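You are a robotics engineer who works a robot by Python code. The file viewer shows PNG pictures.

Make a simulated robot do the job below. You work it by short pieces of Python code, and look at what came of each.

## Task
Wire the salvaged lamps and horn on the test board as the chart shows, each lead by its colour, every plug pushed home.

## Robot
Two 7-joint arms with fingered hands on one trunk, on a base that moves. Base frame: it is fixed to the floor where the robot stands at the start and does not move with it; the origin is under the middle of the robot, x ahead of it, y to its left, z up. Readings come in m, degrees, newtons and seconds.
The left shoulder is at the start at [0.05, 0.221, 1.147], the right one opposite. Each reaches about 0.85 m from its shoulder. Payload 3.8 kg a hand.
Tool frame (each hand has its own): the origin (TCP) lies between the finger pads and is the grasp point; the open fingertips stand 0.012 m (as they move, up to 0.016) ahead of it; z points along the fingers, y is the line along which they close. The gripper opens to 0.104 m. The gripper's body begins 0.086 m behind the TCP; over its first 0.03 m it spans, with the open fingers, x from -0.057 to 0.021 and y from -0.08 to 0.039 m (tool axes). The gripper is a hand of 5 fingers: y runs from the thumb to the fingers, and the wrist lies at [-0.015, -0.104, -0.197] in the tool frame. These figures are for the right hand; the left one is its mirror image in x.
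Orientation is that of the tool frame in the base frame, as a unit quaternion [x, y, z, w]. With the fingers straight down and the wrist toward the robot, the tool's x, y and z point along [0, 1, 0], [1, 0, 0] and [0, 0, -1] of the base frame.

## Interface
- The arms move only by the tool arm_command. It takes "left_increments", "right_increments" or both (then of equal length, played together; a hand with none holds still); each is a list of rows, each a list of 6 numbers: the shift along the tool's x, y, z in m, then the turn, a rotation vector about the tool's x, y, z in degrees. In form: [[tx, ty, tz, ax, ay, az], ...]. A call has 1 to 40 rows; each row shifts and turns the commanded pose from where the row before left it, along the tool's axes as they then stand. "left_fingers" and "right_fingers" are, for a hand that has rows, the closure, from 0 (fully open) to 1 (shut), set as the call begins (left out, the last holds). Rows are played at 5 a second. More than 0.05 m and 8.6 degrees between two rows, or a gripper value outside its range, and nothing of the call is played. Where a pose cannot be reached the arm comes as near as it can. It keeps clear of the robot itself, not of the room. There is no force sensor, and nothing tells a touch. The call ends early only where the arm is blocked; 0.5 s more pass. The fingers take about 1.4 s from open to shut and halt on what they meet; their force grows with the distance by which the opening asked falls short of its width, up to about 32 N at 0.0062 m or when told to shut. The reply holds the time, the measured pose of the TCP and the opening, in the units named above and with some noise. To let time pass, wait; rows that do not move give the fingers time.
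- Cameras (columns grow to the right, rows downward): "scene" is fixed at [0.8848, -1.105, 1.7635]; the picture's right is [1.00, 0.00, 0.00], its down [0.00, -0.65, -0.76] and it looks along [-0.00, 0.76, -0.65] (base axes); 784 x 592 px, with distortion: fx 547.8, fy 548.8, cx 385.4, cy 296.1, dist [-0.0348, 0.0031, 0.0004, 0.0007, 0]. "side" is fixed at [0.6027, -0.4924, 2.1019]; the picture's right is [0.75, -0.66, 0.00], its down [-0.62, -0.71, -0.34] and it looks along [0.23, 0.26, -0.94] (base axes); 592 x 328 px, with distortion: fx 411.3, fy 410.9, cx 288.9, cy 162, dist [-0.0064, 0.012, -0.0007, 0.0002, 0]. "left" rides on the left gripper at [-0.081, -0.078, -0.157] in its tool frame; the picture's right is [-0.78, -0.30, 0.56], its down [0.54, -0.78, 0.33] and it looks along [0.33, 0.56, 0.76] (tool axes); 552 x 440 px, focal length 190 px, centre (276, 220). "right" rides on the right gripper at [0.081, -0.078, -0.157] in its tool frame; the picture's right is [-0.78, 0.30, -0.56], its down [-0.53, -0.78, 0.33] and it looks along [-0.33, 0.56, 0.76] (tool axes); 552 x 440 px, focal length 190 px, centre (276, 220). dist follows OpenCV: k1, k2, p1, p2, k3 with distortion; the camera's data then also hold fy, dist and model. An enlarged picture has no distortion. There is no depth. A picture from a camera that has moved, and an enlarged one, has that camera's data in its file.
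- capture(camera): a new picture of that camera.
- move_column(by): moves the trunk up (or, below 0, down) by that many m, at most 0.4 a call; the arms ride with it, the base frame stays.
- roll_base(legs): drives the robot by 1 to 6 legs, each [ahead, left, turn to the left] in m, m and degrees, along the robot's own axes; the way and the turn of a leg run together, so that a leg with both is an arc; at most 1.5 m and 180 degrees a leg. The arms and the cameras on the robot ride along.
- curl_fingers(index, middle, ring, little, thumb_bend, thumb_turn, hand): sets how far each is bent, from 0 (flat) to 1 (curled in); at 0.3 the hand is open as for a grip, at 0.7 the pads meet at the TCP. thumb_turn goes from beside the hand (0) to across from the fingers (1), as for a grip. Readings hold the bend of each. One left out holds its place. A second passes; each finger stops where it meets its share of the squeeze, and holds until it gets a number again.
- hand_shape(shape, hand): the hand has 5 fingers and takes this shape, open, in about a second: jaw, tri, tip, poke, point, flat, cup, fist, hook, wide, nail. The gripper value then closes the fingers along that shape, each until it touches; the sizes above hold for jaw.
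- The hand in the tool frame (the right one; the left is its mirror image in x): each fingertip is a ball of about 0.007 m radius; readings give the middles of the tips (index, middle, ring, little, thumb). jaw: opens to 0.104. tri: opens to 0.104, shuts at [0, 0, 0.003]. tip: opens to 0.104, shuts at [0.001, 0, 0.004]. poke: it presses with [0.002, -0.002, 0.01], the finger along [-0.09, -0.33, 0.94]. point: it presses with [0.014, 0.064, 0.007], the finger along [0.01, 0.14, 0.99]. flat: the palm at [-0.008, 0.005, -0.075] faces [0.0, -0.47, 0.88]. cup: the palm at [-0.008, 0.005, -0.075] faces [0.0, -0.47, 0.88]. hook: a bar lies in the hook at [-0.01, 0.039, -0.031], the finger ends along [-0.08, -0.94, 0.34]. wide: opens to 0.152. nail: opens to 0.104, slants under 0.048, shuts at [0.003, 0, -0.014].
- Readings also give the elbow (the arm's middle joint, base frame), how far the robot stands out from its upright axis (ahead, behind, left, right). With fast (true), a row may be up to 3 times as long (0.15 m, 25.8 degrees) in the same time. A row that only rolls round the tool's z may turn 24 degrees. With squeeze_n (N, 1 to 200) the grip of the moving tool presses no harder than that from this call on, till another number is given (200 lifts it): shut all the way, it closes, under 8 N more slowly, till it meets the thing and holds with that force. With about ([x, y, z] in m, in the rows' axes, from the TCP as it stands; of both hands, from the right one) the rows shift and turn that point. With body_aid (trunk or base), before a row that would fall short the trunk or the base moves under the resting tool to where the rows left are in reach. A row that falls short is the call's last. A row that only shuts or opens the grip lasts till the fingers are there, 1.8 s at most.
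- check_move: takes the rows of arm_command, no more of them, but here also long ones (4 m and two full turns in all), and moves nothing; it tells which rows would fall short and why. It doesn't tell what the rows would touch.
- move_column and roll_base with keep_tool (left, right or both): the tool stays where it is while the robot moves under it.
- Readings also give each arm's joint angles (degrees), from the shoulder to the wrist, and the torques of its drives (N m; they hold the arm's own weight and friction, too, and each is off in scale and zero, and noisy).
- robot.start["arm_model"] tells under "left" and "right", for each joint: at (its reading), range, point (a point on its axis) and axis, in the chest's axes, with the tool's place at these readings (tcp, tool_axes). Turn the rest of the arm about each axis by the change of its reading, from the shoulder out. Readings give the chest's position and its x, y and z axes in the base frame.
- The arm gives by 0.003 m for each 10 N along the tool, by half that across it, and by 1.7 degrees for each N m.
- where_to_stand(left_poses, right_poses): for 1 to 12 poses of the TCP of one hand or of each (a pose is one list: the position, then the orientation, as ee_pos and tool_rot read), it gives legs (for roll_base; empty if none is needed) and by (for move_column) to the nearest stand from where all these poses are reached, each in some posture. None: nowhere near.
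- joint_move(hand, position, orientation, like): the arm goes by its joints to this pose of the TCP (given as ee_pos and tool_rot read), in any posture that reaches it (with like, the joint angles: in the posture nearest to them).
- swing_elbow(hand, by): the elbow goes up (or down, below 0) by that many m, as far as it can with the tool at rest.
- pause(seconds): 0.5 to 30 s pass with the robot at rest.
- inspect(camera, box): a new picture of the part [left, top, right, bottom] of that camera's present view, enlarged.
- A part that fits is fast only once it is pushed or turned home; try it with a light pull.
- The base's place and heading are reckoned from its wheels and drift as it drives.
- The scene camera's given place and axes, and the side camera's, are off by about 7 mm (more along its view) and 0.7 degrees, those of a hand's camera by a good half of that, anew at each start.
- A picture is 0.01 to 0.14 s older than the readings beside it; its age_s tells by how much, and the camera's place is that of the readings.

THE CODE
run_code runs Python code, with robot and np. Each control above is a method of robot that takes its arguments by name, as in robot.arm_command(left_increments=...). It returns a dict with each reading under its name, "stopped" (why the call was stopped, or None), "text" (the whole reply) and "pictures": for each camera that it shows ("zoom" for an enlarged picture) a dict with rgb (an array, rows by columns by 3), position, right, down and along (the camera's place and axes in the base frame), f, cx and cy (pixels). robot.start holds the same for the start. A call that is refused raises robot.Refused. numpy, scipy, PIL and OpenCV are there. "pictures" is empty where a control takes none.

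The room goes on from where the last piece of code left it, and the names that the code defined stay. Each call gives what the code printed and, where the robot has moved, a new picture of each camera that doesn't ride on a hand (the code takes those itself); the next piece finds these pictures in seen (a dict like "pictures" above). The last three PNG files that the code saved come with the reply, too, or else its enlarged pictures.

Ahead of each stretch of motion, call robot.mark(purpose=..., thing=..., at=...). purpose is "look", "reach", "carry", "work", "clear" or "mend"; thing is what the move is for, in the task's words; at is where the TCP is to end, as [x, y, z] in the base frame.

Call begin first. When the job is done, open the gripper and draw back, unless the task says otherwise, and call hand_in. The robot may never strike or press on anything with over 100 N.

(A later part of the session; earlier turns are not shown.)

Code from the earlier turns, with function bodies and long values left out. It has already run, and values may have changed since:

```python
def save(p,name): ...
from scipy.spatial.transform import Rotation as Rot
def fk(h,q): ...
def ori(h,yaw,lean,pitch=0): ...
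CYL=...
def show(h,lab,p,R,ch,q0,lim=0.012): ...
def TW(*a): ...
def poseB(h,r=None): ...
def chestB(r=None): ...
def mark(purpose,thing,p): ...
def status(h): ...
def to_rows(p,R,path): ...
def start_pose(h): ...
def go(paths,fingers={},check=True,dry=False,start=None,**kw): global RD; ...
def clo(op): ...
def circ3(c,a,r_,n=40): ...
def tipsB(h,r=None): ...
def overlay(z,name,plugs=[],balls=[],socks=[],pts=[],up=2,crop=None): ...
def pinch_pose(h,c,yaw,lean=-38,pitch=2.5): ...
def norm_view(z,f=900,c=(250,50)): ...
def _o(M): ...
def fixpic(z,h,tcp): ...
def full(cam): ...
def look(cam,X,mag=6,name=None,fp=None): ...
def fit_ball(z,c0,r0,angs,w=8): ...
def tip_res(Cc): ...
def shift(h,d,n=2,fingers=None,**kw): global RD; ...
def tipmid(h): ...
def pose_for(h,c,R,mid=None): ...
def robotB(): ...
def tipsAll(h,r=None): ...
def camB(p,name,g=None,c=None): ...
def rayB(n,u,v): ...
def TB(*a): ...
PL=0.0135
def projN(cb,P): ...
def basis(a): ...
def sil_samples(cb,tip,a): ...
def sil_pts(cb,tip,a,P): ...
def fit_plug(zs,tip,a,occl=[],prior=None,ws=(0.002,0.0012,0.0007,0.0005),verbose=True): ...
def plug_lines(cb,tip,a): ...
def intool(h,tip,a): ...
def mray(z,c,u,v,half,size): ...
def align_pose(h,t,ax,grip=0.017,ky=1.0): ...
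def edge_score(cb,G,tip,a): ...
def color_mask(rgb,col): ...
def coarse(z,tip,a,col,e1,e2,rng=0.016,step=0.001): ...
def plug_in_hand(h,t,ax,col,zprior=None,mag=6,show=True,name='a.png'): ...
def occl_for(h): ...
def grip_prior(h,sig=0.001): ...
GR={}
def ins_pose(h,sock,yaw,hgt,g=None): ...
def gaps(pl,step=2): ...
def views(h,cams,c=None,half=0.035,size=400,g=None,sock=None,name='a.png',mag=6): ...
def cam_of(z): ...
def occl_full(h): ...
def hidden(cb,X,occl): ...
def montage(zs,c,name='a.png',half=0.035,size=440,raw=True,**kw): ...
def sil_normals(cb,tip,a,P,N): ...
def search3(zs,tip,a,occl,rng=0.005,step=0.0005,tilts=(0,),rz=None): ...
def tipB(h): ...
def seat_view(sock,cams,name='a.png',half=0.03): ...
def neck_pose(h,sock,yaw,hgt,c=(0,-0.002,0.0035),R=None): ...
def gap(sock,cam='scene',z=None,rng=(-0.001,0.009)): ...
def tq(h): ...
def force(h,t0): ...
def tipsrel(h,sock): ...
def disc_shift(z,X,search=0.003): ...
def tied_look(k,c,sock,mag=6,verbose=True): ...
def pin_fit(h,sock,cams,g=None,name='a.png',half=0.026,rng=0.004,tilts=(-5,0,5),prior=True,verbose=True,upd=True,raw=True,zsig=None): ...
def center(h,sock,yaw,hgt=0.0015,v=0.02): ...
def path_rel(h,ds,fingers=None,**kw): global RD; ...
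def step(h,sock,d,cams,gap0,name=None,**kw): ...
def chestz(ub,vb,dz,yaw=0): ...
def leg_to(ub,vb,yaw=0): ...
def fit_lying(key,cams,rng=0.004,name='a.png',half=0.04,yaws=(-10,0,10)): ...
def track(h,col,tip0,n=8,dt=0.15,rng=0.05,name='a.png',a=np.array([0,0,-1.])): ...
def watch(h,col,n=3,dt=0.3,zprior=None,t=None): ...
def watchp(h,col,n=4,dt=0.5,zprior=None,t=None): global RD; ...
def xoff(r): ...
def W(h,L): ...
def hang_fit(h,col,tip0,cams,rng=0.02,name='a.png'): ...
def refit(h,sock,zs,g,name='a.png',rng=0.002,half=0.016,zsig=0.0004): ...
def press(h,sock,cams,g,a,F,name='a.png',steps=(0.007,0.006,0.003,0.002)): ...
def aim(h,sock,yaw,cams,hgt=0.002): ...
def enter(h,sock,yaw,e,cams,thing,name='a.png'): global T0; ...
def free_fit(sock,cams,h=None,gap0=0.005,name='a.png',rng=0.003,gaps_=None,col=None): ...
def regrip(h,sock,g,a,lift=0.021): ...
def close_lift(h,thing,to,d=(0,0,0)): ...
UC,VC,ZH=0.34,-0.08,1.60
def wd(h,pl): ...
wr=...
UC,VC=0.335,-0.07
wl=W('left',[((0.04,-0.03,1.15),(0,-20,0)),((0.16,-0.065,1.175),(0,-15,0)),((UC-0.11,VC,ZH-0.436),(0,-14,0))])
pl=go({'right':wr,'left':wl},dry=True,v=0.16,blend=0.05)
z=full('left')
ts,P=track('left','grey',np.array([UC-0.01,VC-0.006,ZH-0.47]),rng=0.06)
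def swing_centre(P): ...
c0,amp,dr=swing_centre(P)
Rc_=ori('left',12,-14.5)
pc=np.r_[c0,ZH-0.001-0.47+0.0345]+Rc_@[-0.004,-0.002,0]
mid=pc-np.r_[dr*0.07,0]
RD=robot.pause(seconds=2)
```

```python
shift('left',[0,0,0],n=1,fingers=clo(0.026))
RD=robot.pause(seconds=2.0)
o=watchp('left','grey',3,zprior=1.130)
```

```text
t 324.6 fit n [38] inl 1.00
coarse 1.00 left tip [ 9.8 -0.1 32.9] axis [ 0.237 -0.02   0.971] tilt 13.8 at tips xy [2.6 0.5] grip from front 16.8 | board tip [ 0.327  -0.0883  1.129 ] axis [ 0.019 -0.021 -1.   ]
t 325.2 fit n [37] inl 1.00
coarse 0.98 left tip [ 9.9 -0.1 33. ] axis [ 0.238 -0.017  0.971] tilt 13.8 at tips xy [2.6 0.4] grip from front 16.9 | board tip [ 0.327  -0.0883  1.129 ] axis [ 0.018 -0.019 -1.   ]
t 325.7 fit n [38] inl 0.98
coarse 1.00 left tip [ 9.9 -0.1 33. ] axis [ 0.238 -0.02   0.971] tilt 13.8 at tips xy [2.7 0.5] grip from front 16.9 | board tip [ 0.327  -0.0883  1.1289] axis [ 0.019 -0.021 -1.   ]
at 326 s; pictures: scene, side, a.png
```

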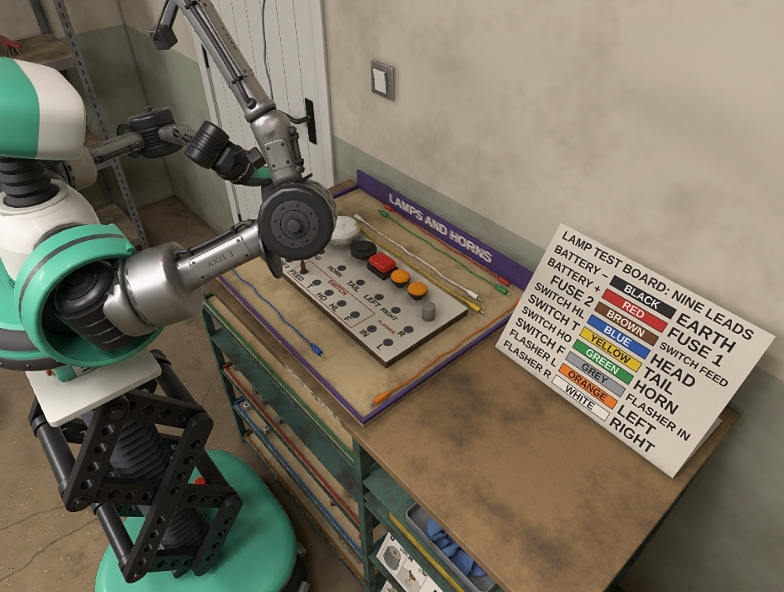

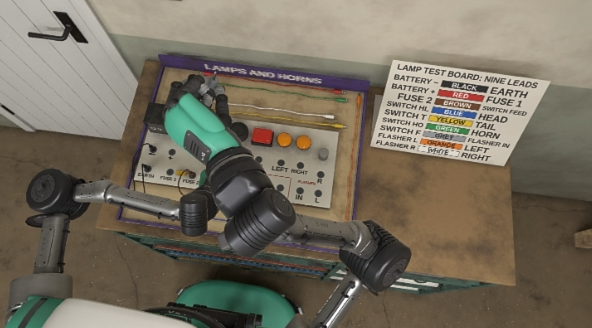

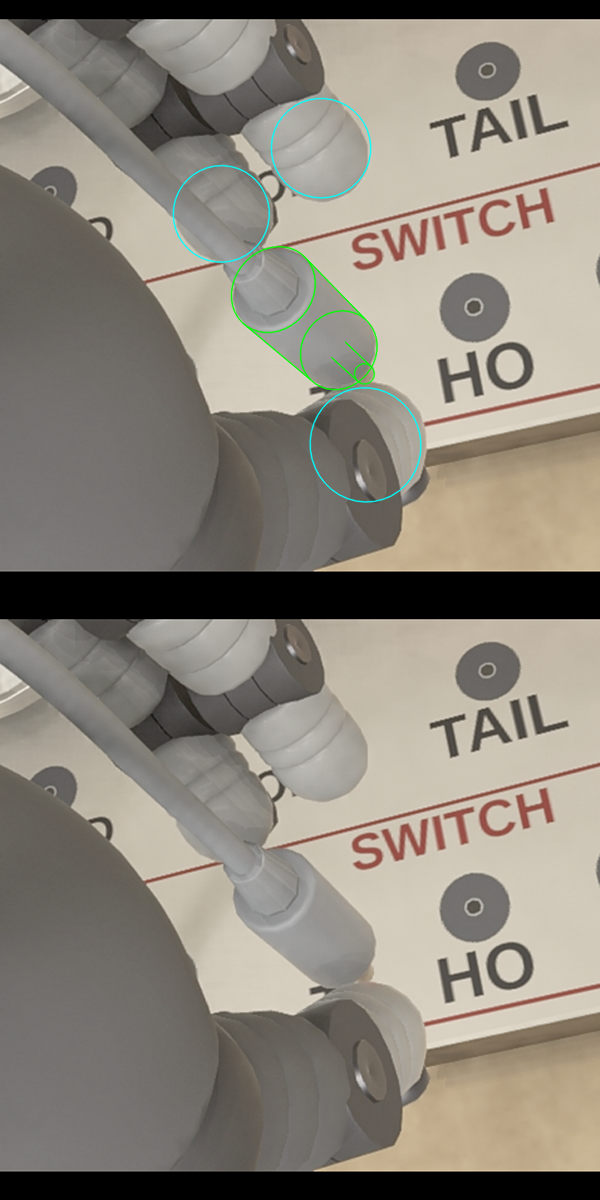

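```python
XT={'left':-0.001,'right':-0.0005}
def align_close(h,col,r,grip=0.0185,tol=0.0013,sq=5):
    tip,a,t,ax=r
    for it in range(3):
        ex=xoff((tip,a,t,ax))-XT[h]; gz=(t[2]-0.0035)/ax[2]-PL
        if abs(ex)<tol and abs(gz-grip)<0.002: break
        p2,R2=align_pose(h,t-np.array([XT[h],0,0]),ax,grip=grip,ky=0.0)
        p,R=poseB(h); rv=Rot.from_matrix(R.T@R2).as_rotvec(degrees=True); d=R.T@(p2-p); n=3
        globals()['RD']=robot.arm_command(**{h+'_increments':[[float(v) for v in np.r_[d,rv]/n]]*n})
        tip,a,t,ax=plug_in_hand(h,t-np.array([ex,0,0]),ax,col,zprior=tip[2],name='b.png')
    else: print('not centred'); return False
    shift(h,[0,0,0],n=1,fingers=1,squeeze_n=sq)
    if RD[h+'_fingertips'][0][1]-RD[h+'_fingertips'][4][1]>0.025: shift(h,[0,0,0],n=1,fingers=1)
    print(RD[h+'_fingertips']); s=1 if h=='right' else -1
    F=np.array(RD[h+'_fingertips']); cy=F[4,1]+0.0115; GR[h]=(np.array([-s*0.003,cy-0.0025,t[2]+0.0008]),np.array([-s*0.1,-0.08,0.992]))
    p,R=poseB(h); T=tipsAll(h); montage([look(h,p,6)],p,half=0.035,size=450,plugs=[tipB(h)],balls=[T[0],T[1],T[4]]); return True
ok=align_close('left','grey',o[-1])
```

```text
fit n [37] inl 0.98
coarse 0.99 left tip [ 7.5 -0.7 33.8] axis [ 0.219 -0.013  0.976] tilt 12.7 at tips xy [ 0.7 -0.3] grip from front 17.5 | board tip [ 0.3264 -0.0867  1.1287] axis [ 0.003 -0.017 -1.   ]
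fit n [41] inl 0.94
coarse 1.00 left tip [ 4.5  1.1 35.4] axis [ 0.196 -0.01   0.981] tilt 11.3 at tips xy [-1.9  1.4] grip from front 19.1 | board tip [ 0.327  -0.0868  1.1288] axis [ 0.007 -0.014 -1.   ]
[[-0.0106, 0.0067, 0.0053], [0.0083, 0.0078, 0.004], [0.0241, -0.0069, -0.0573], [0.036, -0.0076, -0.0632], [-0.0001, -0.0112, 0.0031]]
at 329 s; pictures: scene, side, b.png, a.png
```

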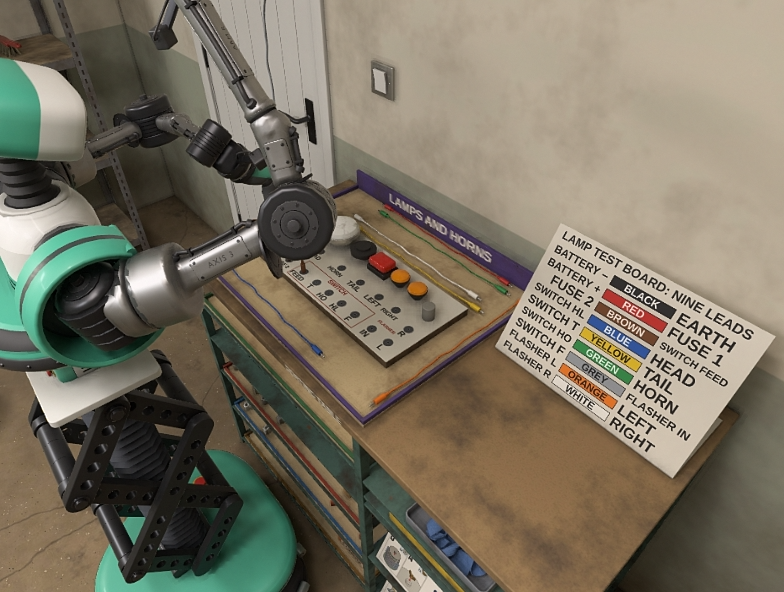

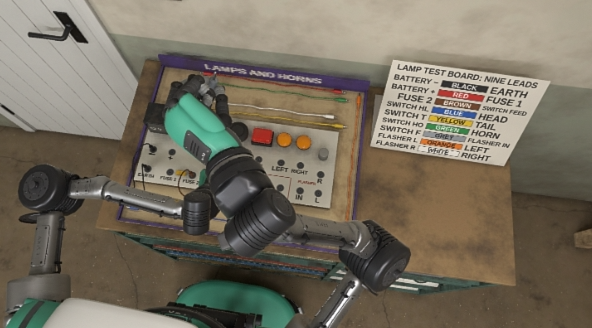

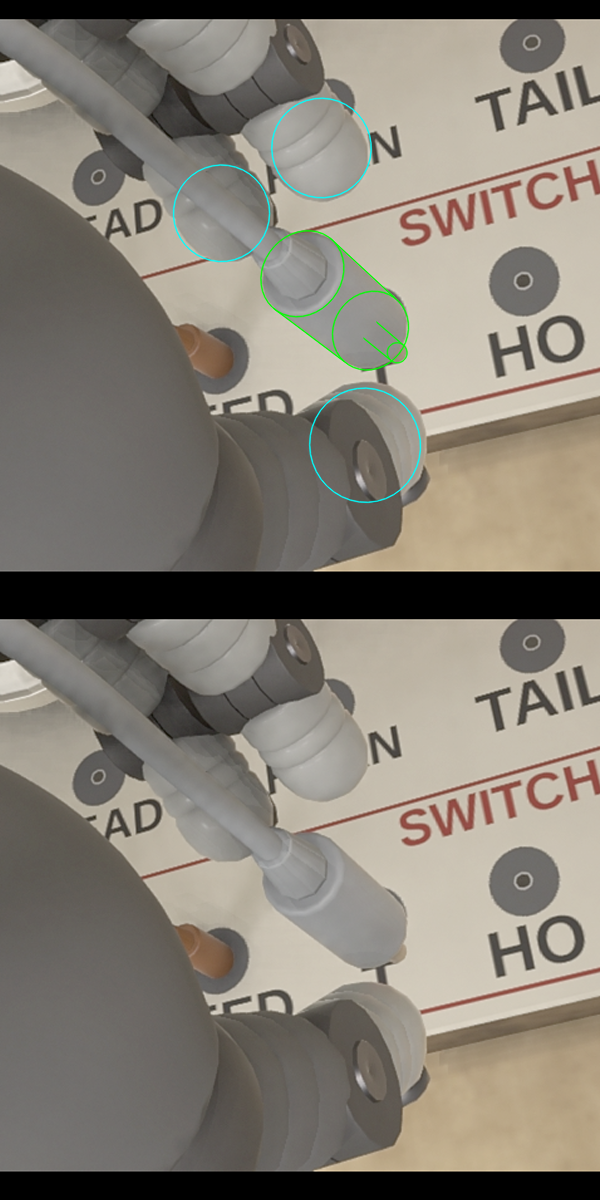

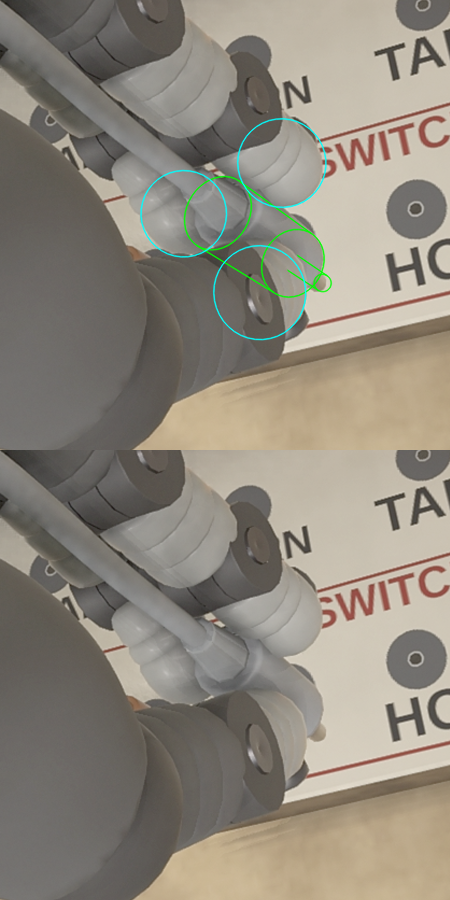

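```python
wl=W('left',[((0.215,-0.06,1.22),(-5,0,0)),((0.175,-0.04,1.35),(-35,30,10)),((0.225,-0.02,1.48),(-65,58,15)),((0.33,-0.01,1.53),(-85,72,15))])
wr=W('right',[((0.455,-0.05,1.50),(50,45,10)),((0.525,-0.02,1.35),(20,10,0)),((0.46,-0.04,1.215),(3,-30,0)),((0.325,-0.064,1.138),(0,-58,0))])
pl=go({'left':wl,'right':wr},v=0.16,w=34,blend=0.06,dry=True); gaps(pl,2); print(wd('right',pl['right'])[1],wd('left',pl['left'])[1])
```

```text
CHECK 26 every row is in reach
left 
0.43/0.168 0.40/0.171 0.37/0.169 0.36/0.156 0.33/0.132 0.33/0.131 0.34/0.158 0.33/0.176 0.32/0.179 0.34/0.188 0.35/0.192 0.36/0.193 0.39/0.190 0.40/0.191 
[0.436, 0.433, 0.429, 0.426, 0.424, 0.424, 0.425, 0.425, 0.426, 0.427, 0.43, 0.434, 0.438, 0.434, 0.423, 0.409, 0.396, 0.382, 0.368, 0.354, 0.34, 0.326, 0.316, 0.31, 0.308, 0.307] [0.376, 0.373, 0.37, 0.367, 0.367, 0.368, 0.369, 0.371, 0.372, 0.373, 0.374, 0.375, 0.376, 0.378, 0.381, 0.384, 0.388, 0.392, 0.397, 0.403, 0.409, 0.417, 0.425, 0.433, 0.439, 0.44]
at 329 s; pictures: scene, side
```

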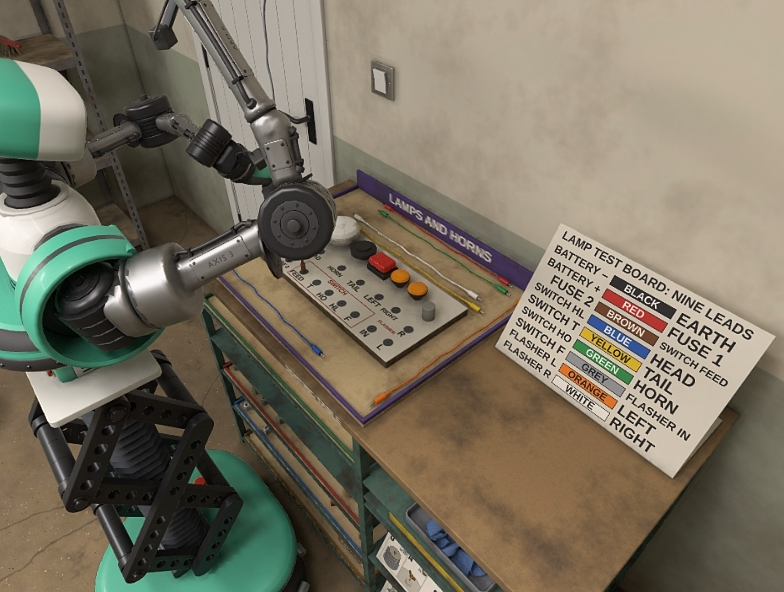

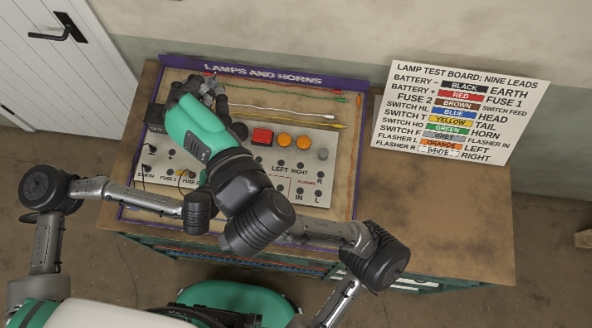

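```python
mark('carry','grey lead (let its first plug hang for a pin-down grip)',wl[-1][0])
ok=go({'left':wl,'right':wr},v=0.16,w=34,blend=0.06)
status('left');status('right'); print(RD['right_fingertips'],RD['left_fingertips'])
z=full('right'); save(z,'b.png')
p,R=poseB('right'); T=tipsAll('right')
zs=[look(k,p,5 if k=='right' else 6) for k in('right','side','scene')]
montage(zs,p,name='a.png',half=0.06,size=460,raw=False)
```

```text
left p [ 0.3313 -0.0089  1.531 ] q [116.9, 24.5, -64.1, 101.2, 55.7, -62.7, -12.1] elb [-0.057 -0.222  1.409] op 0.0 tips [-0.0082, 0.0028, 0.0041] [0.0008, -0.0112, 0.0045] stop None
right p [ 0.324  -0.0622  1.1367] q [41.3, 69.6, -46.9, 131.8, 63.5, -31.9, 81.7] elb [ 0.748 -0.38   1.203] op 0.0027 tips [0.008, 0.0041, 0.0044] [0.0004, -0.0069, 0.002] stop None
[[0.008, 0.0041, 0.0044], [-0.0091, 0.0055, 0.0023], [-0.0245, -0.0051, -0.0631], [-0.0354, -0.007, -0.0679], [0.0004, -0.0069, 0.002]] [[-0.0082, 0.0028, 0.0041], [0.0092, 0.0068, 0.0036], [0.0242, -0.0049, -0.0623], [0.037, -0.0071, -0.0683], [0.0008, -0.0112, 0.0045]]
at 335 s; pictures: scene, side, b.png, a.png
```

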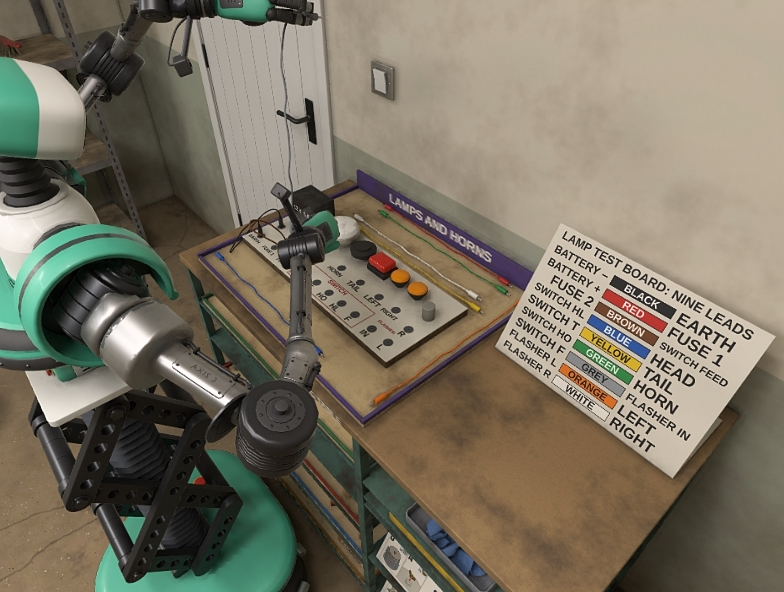

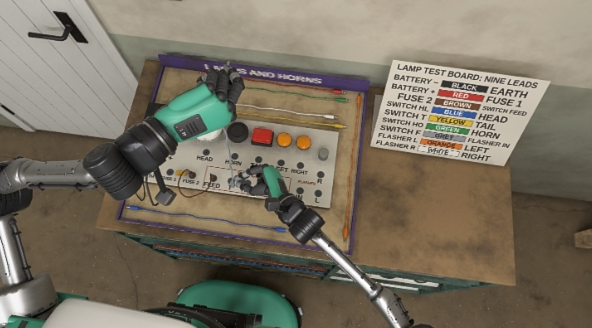

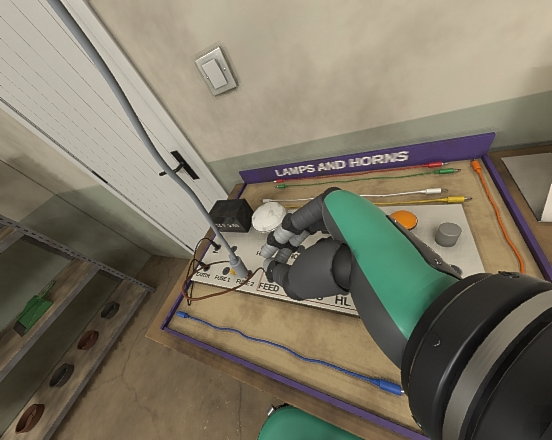

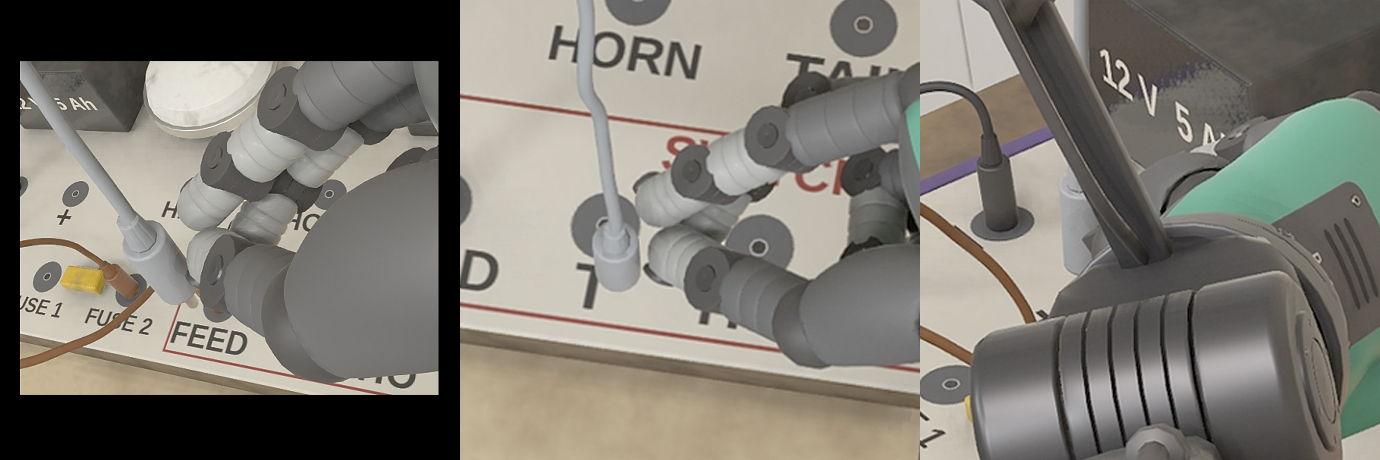

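```python
p,R=poseB('left'); T=tipsAll('left'); zs=[look('left',p,6),look('scene',p,6),look('side',p,6)]
montage(zs,p,name='b.png',half=0.04,size=450,plugs=[tipB('left')],balls=[T[0],T[1],T[4]])
tip,a=hang_fit('right','grey',np.array([0.302,-0.068,1.103]),['right','side'],rng=0.012)
```

```text
right sc 0.67 [ 0.3   -0.066  1.103]
side sc 0.53 [ 0.305 -0.067  1.103]
fit n [29, 25] inl 1.00
tip [ 0.3043 -0.07    1.1088] axis [-0.11   0.001 -0.994]
at 336 s; pictures: b.png, a.png
```

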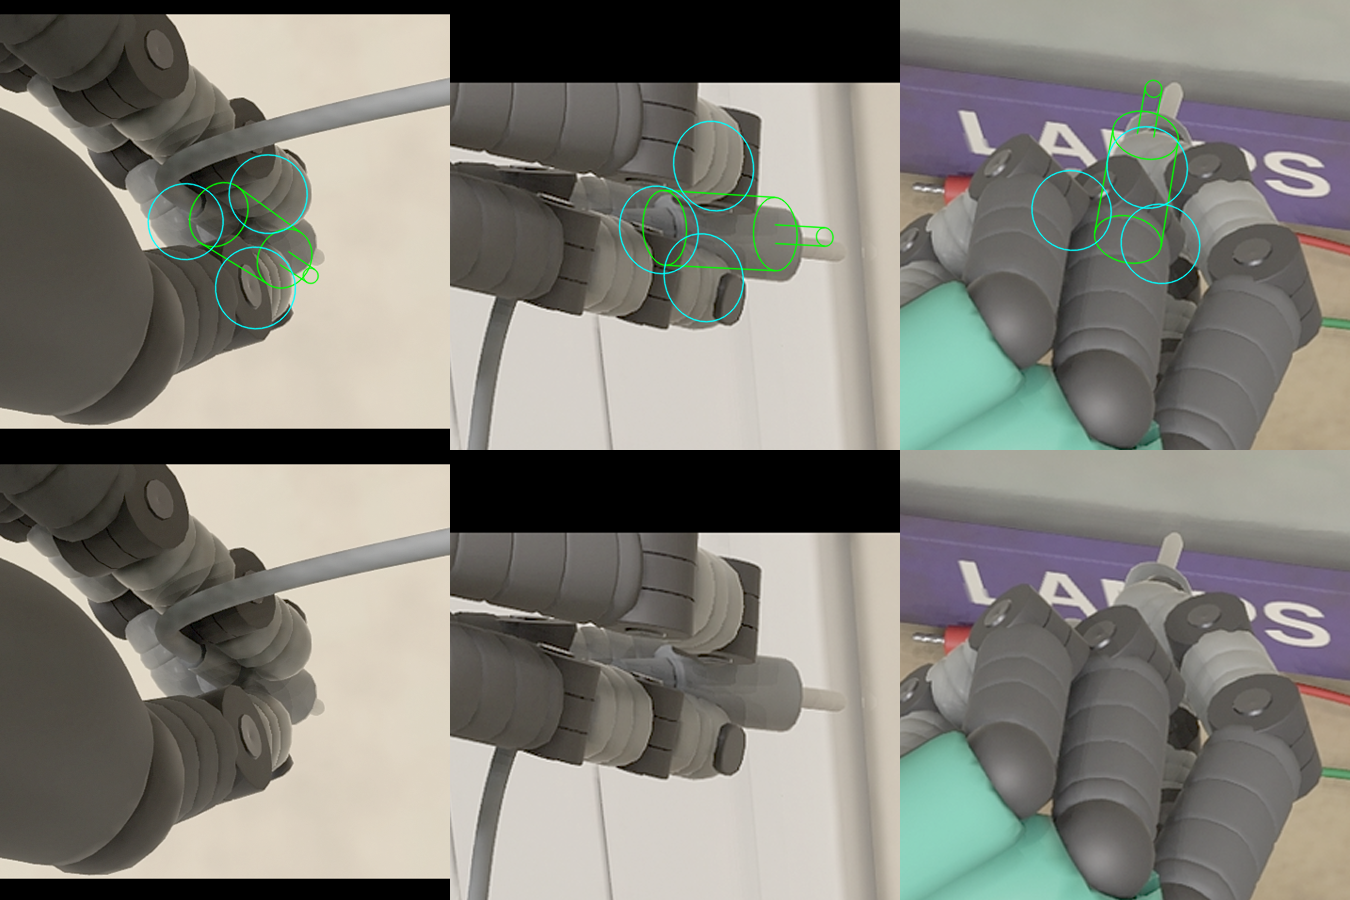

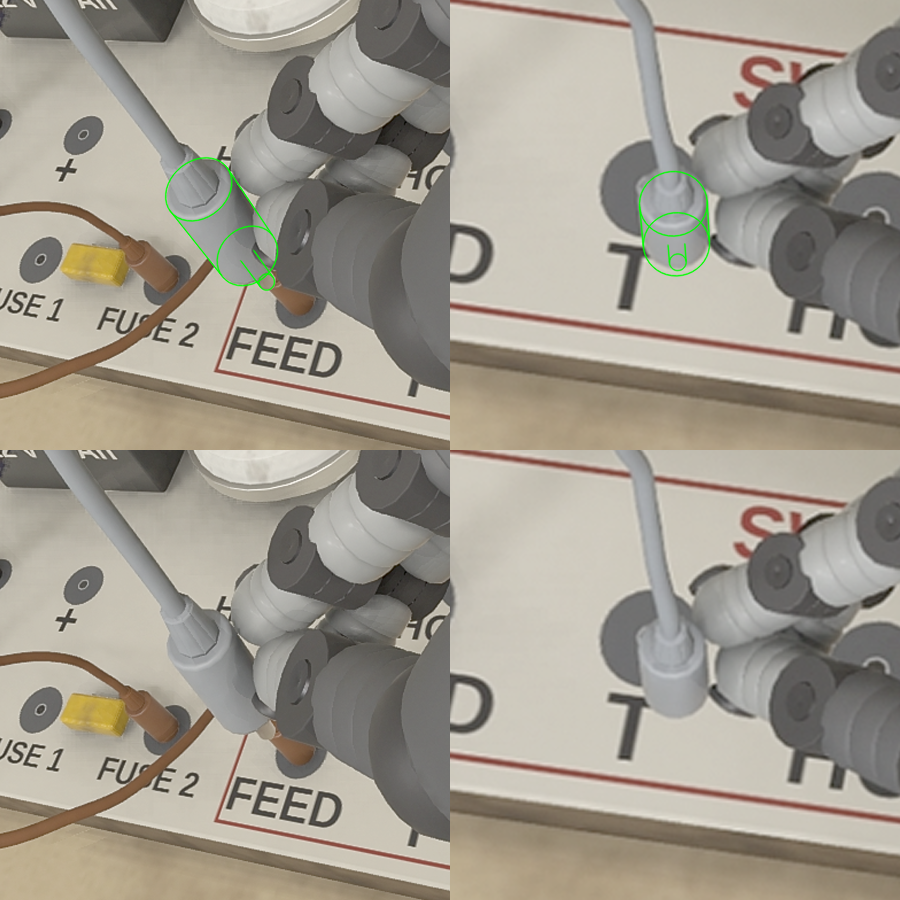

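```python
Rr=ori('right',0,-14); pg=np.array([0.313,-0.068,1.1425])
mark('reach','grey lead, first plug (hanging)',pg)
p,R=poseB('right')
ok=go({'right':[(p+[0,-0.004,0.001],ori('right',0,-35)),(pg,Rr)]},fingers={'right':clo(0.026)},v=0.03,w=25)
status('right'); RD=robot.pause(seconds=2)
o=watchp('right','grey',3,zprior=None)
```

```text
right p [ 0.3133 -0.0671  1.1428] q [70.4, 44.8, -59.2, 129.3, 53.7, -90.3, 78.1] elb [ 0.673 -0.254  1.212] op 0.0247 tips [0.0079, 0.0197, 0.0035] [-0.0004, -0.0203, 0.0032] stop None
t 341.3 fit n [40] inl 1.00
coarse 0.82 right tip [-9.1  7.1 33.6] axis [-0.228  0.016  0.974] tilt 13.2 at tips xy [-2.   6.6] grip from front 17.4 | board tip [ 0.3139 -0.0601  1.1078] axis [-0.013  0.015 -1.   ]
t 342.0 fit n [39] inl 1.00
coarse 0.78 right tip [-6.5  7.3 34.3] axis [-0.206  0.019  0.978] tilt 12.0 at tips xy [-0.   6.7] grip from front 18.0 | board tip [ 0.3112 -0.0599  1.1077] axis [-0.035  0.017 -0.999]
t 342.8 fit n [40] inl 1.00
coarse 0.81 right tip [-6.4  7.4 34.7] axis [-0.204  0.02   0.979] tilt 11.9 at tips xy [0.1 6.8] grip from front 18.4 | board tip [ 0.311  -0.0598  1.1074] axis [-0.037  0.018 -0.999]
at 343 s; pictures: scene, side, a.png
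```

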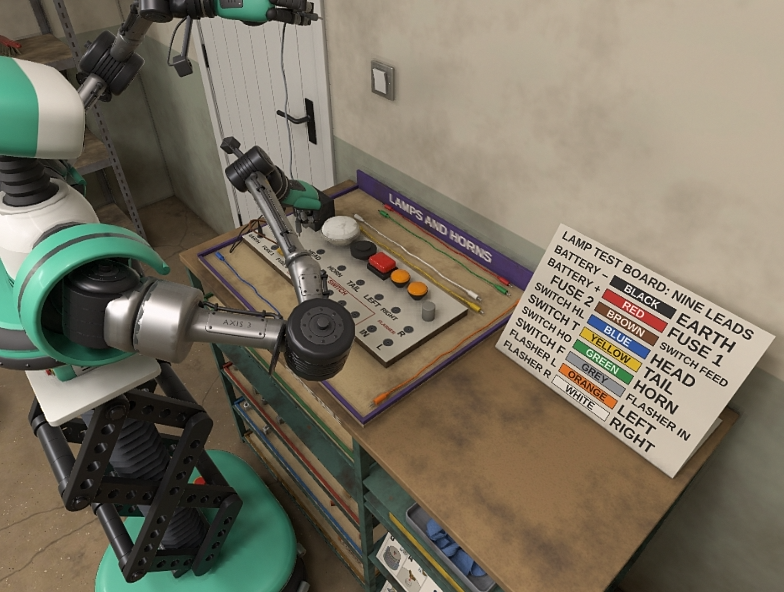

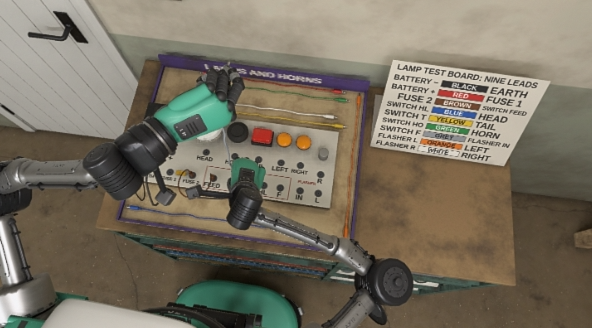

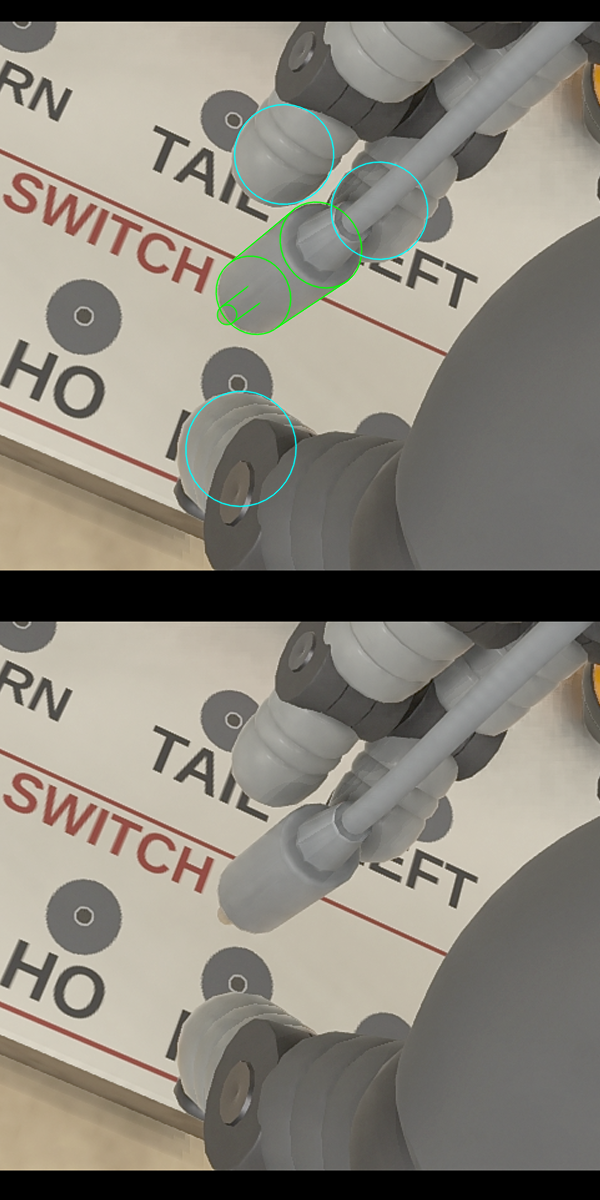

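```python
ok=align_close('right','grey',o[-1])
GR['left']=(np.array([0.002,-0.002,0.037]),np.array([0.03,-0.06,0.998]))
ph,Rh=ins_pose('left','F',-25,0.013)
wl=W('left',[((0.28,-0.01,1.42),(-60,48,10)),((0.30,-0.005,1.22),(-35,15,3))])+[(ph+[-0.012,0,0.09],Rh),(ph,Rh)]
wr=W('right',[((0.46,-0.03,1.16),(0,-16,0)),((0.60,-0.01,1.10),(0,-22,0)),((0.65,0.0,1.05),(0,-25,0))])
pl=go({'left':wl,'right':wr},v=0.17,w=34,blend=0.05,dry=True); gaps(pl,2)
CYL['brownloop']=(0.194,-0.11,0.03,1.11)
ch=chestB(); q=np.array(RD['left_joint angles'])
for p,R in pl['left'][::5]+[pl['left'][-1]]: q=show('left','',p,R,ch,q,lim=0.03)
q=np.array(RD['right_joint angles'])
for p,R in pl['right'][::7]+[pl['right'][-1]]: q=show('right','',p,R,ch,q,lim=0.05)
```

```text
[[0.0091, 0.0053, 0.0035], [-0.0093, 0.0109, 0.0035], [-0.0251, -0.0067, -0.0602], [-0.0365, -0.008, -0.0662], [0.0002, -0.0101, 0.0026]]
CHECK 21 every row is in reach
left 
0.39/0.109 0.35/0.105 0.31/0.107 0.27/0.095 0.23/0.086 0.23/0.090 0.22/0.098 0.22/0.112 0.22/0.132 0.24/0.167 0.25/0.181 0.25/0.181 
left  [115.  24. -63. 102.  55. -64. -12.] err 0.000 elb [-0.05 -0.22  1.4 ] []
left  [122.  27. -77. 105.  66. -78.  11.] err 0.000 elb [-0.07 -0.24  1.42] []
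left  [112.  25. -88. 104.  70. -77.  41.] err 0.000 elb [-0.05 -0.21  1.38] []
left  [ 89.  14. -88.  95.  52. -70.  60.] err 0.000 elb [-0.   -0.18  1.27] []
left  [ 70.   8. -86.  86.  35. -64.  61.] err 0.000 elb [ 0.03 -0.2   1.17] [(5, 'fore', 'brownloop')]
left  [ 67.   8. -83.  86.  32. -66.  58.] err 0.000 elb [ 0.03 -0.2   1.16] [(0, 'fore', 'brownloop')]
right  [ 90.  50. -79. 129.  61. -79.  84.] err 0.000 elb [ 0.69 -0.26  1.28] []
right  [ 85.  72. -72. 125.  73. -68.  61.] err 0.000 elb [ 0.75 -0.35  1.28] []
right  [ 72.  87. -69. 112.  90. -50.  32.] err 0.000 elb [ 0.77 -0.43  1.28] []
right  [ 61.  87. -67.  97. 107. -42.   8.] err 0.000 elb [ 0.77 -0.43  1.27] []
at 345 s; pictures: scene, side, a.png
```

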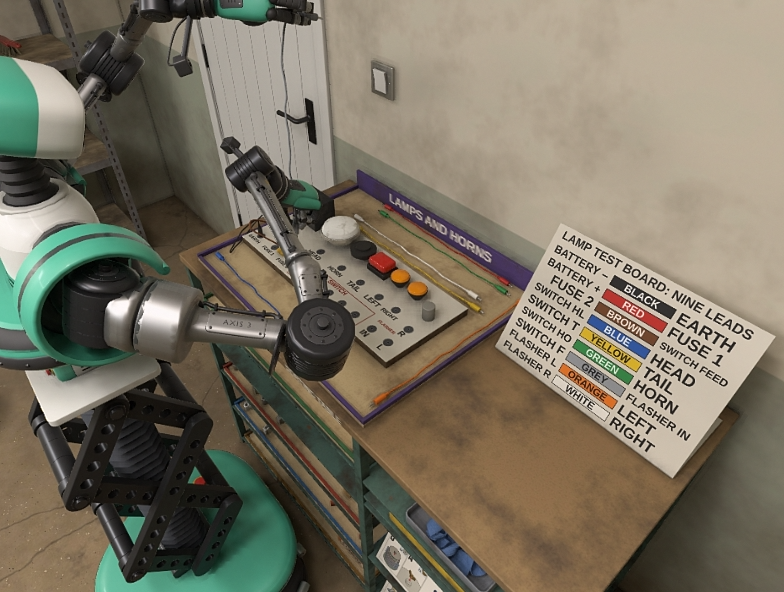

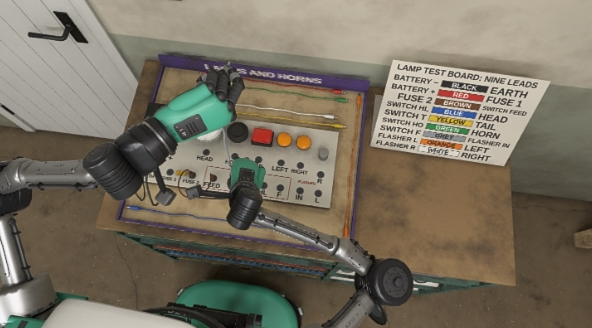

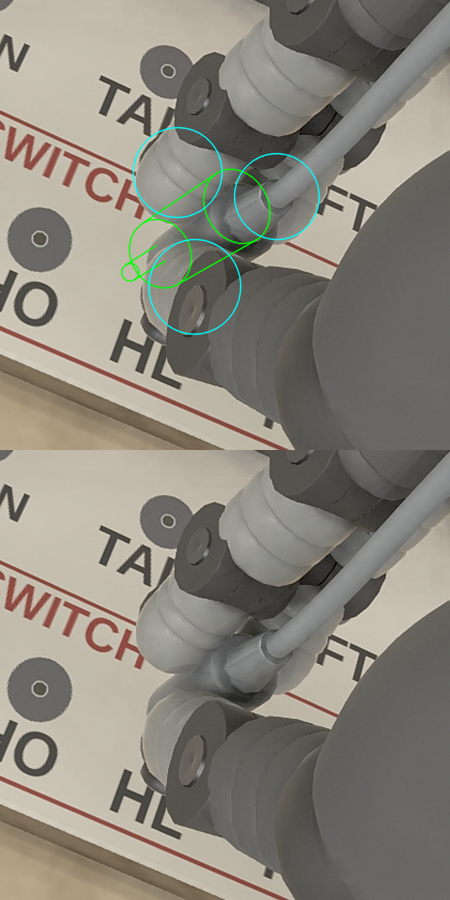

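```python
ph,Rh=ins_pose('left','F',-10,0.013)
wl=W('left',[((0.28,-0.01,1.42),(-55,48,10)),((0.30,-0.005,1.22),(-25,15,3))])+[(ph+[-0.012,0,0.09],Rh),(ph,Rh)]
wr=W('right',[((0.46,-0.03,1.15),(0,-16,0)),((0.59,-0.01,1.08),(0,-22,0)),((0.645,0.0,1.02),(0,-25,0))])
mark('carry','grey lead, plug to F',ph)
ok=go({'left':wl,'right':wr},v=0.17,w=34,blend=0.05)
status('left');status('right'); print(RD['left_fingertips'],RD['right_fingertips'])
tip,a,zs=pin_fit('left','F',['left','right','scene'],rng=0.005,tilts=(-8,-4,0,4,8))
z=full('right'); save(z,'b.png')
```

```text
left p [0.4112 0.0005 0.964 ] q [74.6, 3.8, -92.1, 83.6, 34.0, -72.3, 79.1] elb [ 0.053 -0.188  1.192] op 0.0 tips [-0.0084, -0.0005, 0.0032] [0.0007, -0.0088, 0.0029] stop None
right p [0.6447 0.0001 1.0213] q [43.7, 85.4, -53.3, 97.1, 105.4, -38.8, 7.9] elb [ 0.772 -0.428  1.258] op 0.002 tips [0.0078, 0.0041, 0.0037] [0.0002, -0.0101, 0.0026] stop None
[[-0.0084, -0.0005, 0.0032], [0.0092, 0.0068, 0.0036], [0.0242, -0.0049, -0.0623], [0.0359, -0.006, -0.0685], [0.0007, -0.0088, 0.0029]] [[0.0078, 0.0041, 0.0037], [-0.0099, 0.0099, 0.0032], [-0.0246, -0.0053, -0.0632], [-0.037, -0.0059, -0.0689], [0.0002, -0.0101, 0.0026]]
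left [-0.4 -0.6] 87; right [0.7 0.8] 84; fit n [12, 21, 23] inl 0.94
left tip [-1.8  2.5 36.9] axis [-0.054  0.009  0.999] tilt 3.1 at tips xy [-0.   2.2] grip from front 20.0 | board tip [0.4148 0.0045 0.9273] axis [ 0.091  0.05  -0.995]
  pin - socket (mm) [ 5.44  4.68 12.69] lean (u,v) [-5.2 -2.9]
at 349 s; pictures: scene, side, a.png, b.png
```

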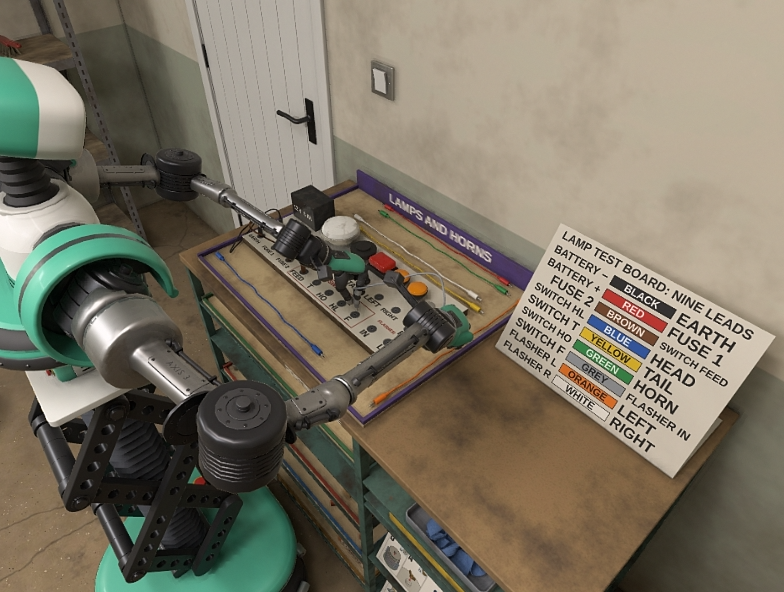

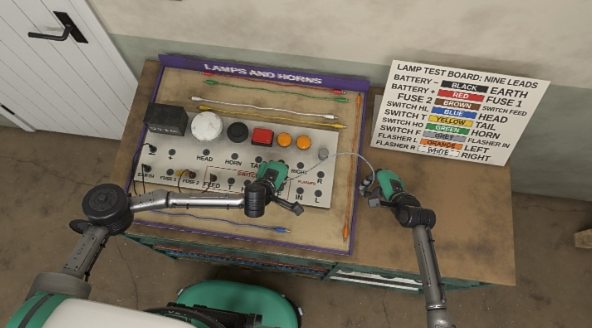

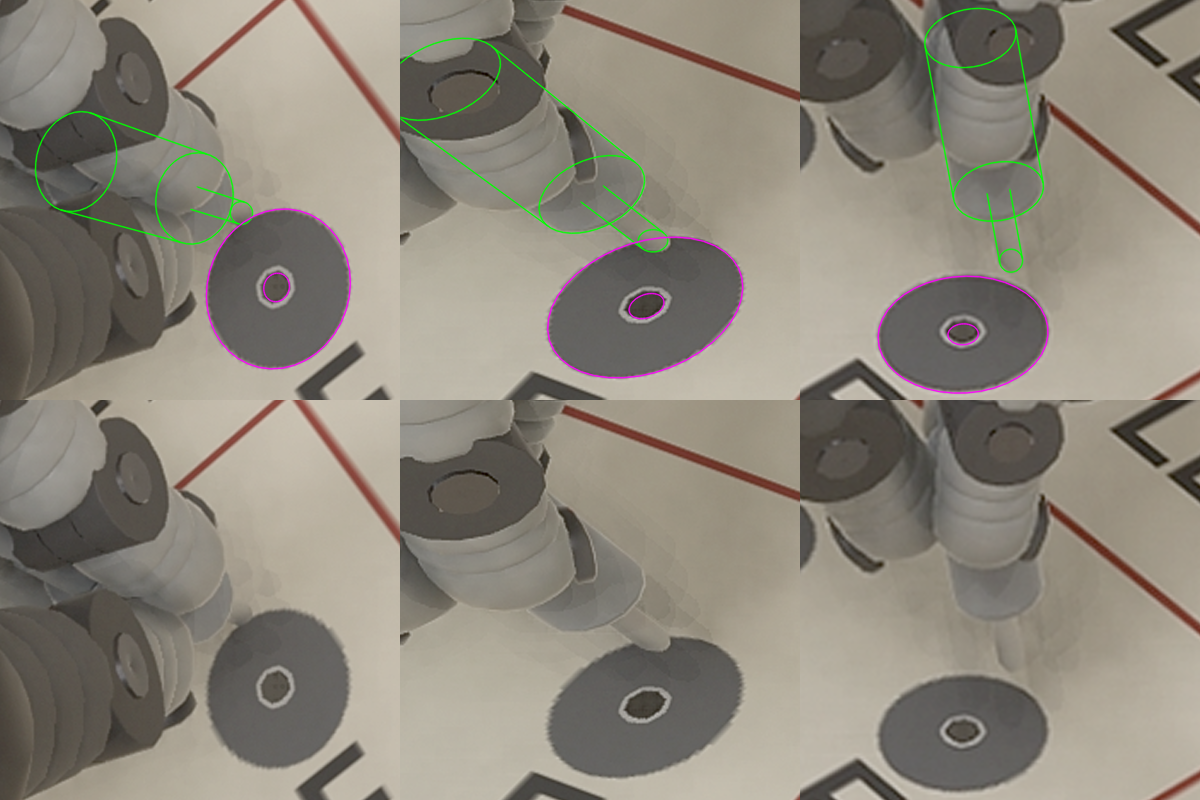

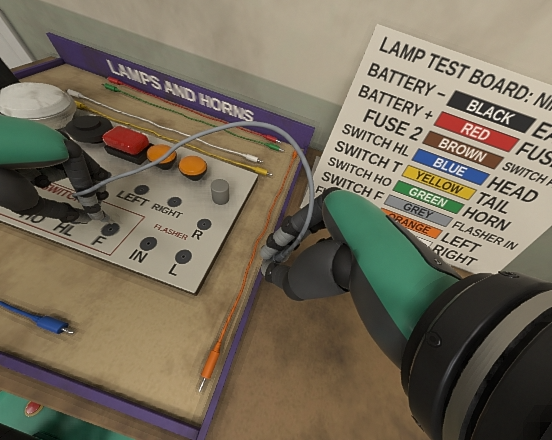

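```python
e=aim('left','F',-10,['left','right','scene']); print(RD['left_fingertips'])
```

```text
by readings [-0.8  -2.4   3.06]
left [ 0.4 -0.3] 65; right [1.  0.8] 77; fit n [9, 17, 20] inl 0.87
  pin - socket (mm) [-0.1  -1.77  1.92] lean (u,v) [-0.4  0. ] in tool [-2.4  3.2 38. ]
[[-0.0084, -0.0005, 0.0032], [0.0092, 0.0068, 0.0036], [0.0247, -0.0058, -0.062], [0.0359, -0.006, -0.0685], [0.0007, -0.0088, 0.0029]]
at 351 s; pictures: scene, side, a.png
```

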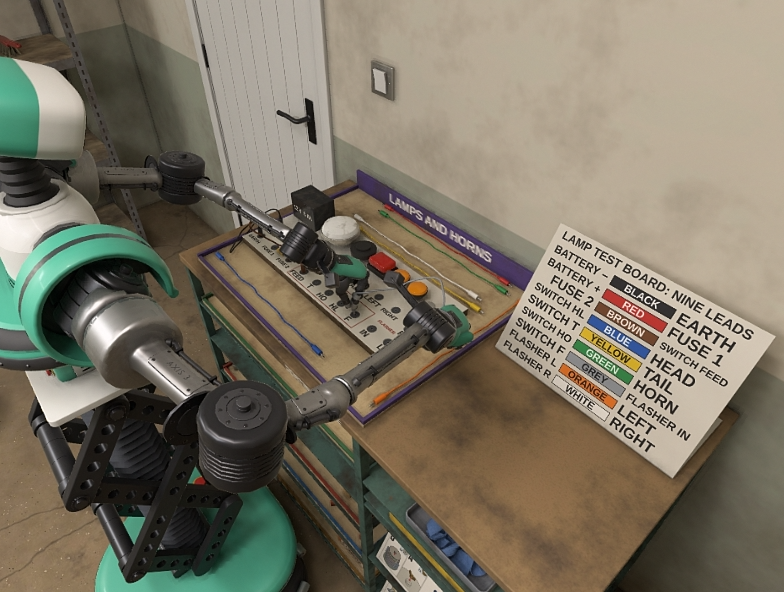

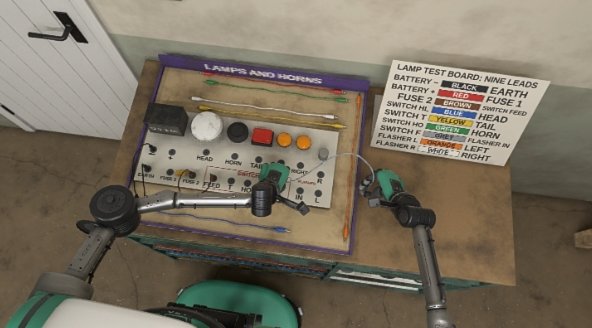

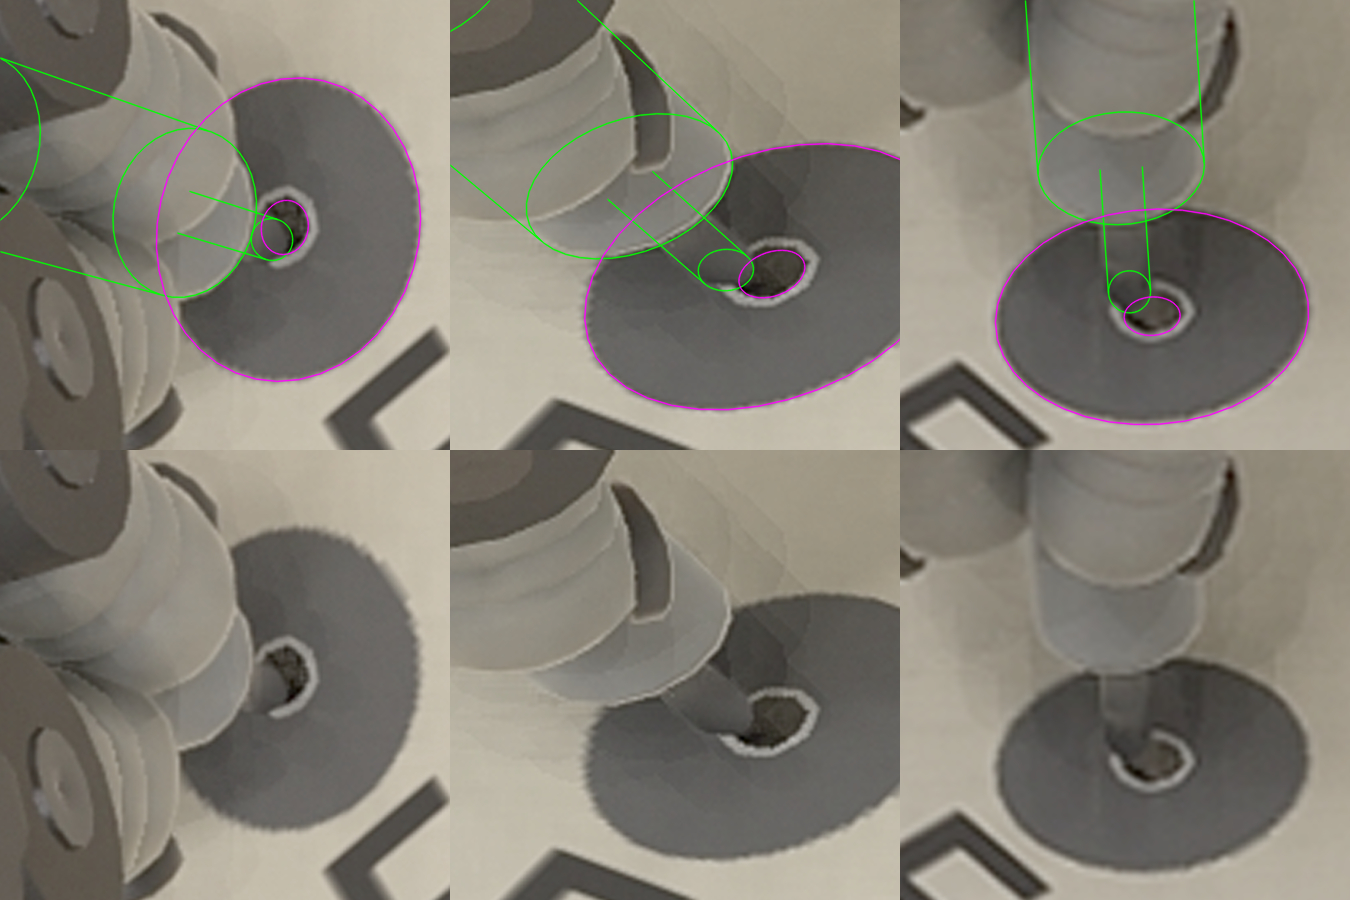

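```python
g,a,F=enter('left','F',-10,e,['right','scene'],'grey lead, plug into F',name='b.png')
if g<0.0108 and np.degrees(np.linalg.norm(a[:2]))<6:
    lat=np.clip(F[:2]*0.0003+a[:2]*0.008,-0.0015,0.0015)
    g,a,F=step('left','F',np.r_[lat,-0.007],['right','scene'],g-0.003,name='a.png',fingers=1,squeeze_n=10); print(RD['left_fingertips'])
```

```text
F [-1.7 -0.8  6.2] [[7.7, -5.4, 30.4], [-8.4, 6.0, 30.5], [-2.5, -10.8, 30.9]]
right shift [1.  0.8] 71; fit n [13, 15] inl 1.00
F gap 9.2 mm (search 9.0) lean (u,v) deg [1.5 0.1]
moved [-0.6 -0.8 -3.6] F [-2.6 -2.6 13.7] [[8.0, -4.3, 24.9], [-8.9, 5.2, 26.9], [-2.1, -10.0, 26.9]]
right shift [-0.8  0.9] 69; fit n [14, 15] inl 0.95
F gap 5.8 mm (search 6.0) lean (u,v) deg [3.  4.2]
[[-0.0091, 0.0003, 0.0048], [0.0092, 0.0068, 0.0036], [0.0255, -0.0038, -0.0652], [0.037, -0.0047, -0.0699], [0.0, -0.007, 0.0032]]
at 353 s; pictures: scene, side, b.png, a.png
```

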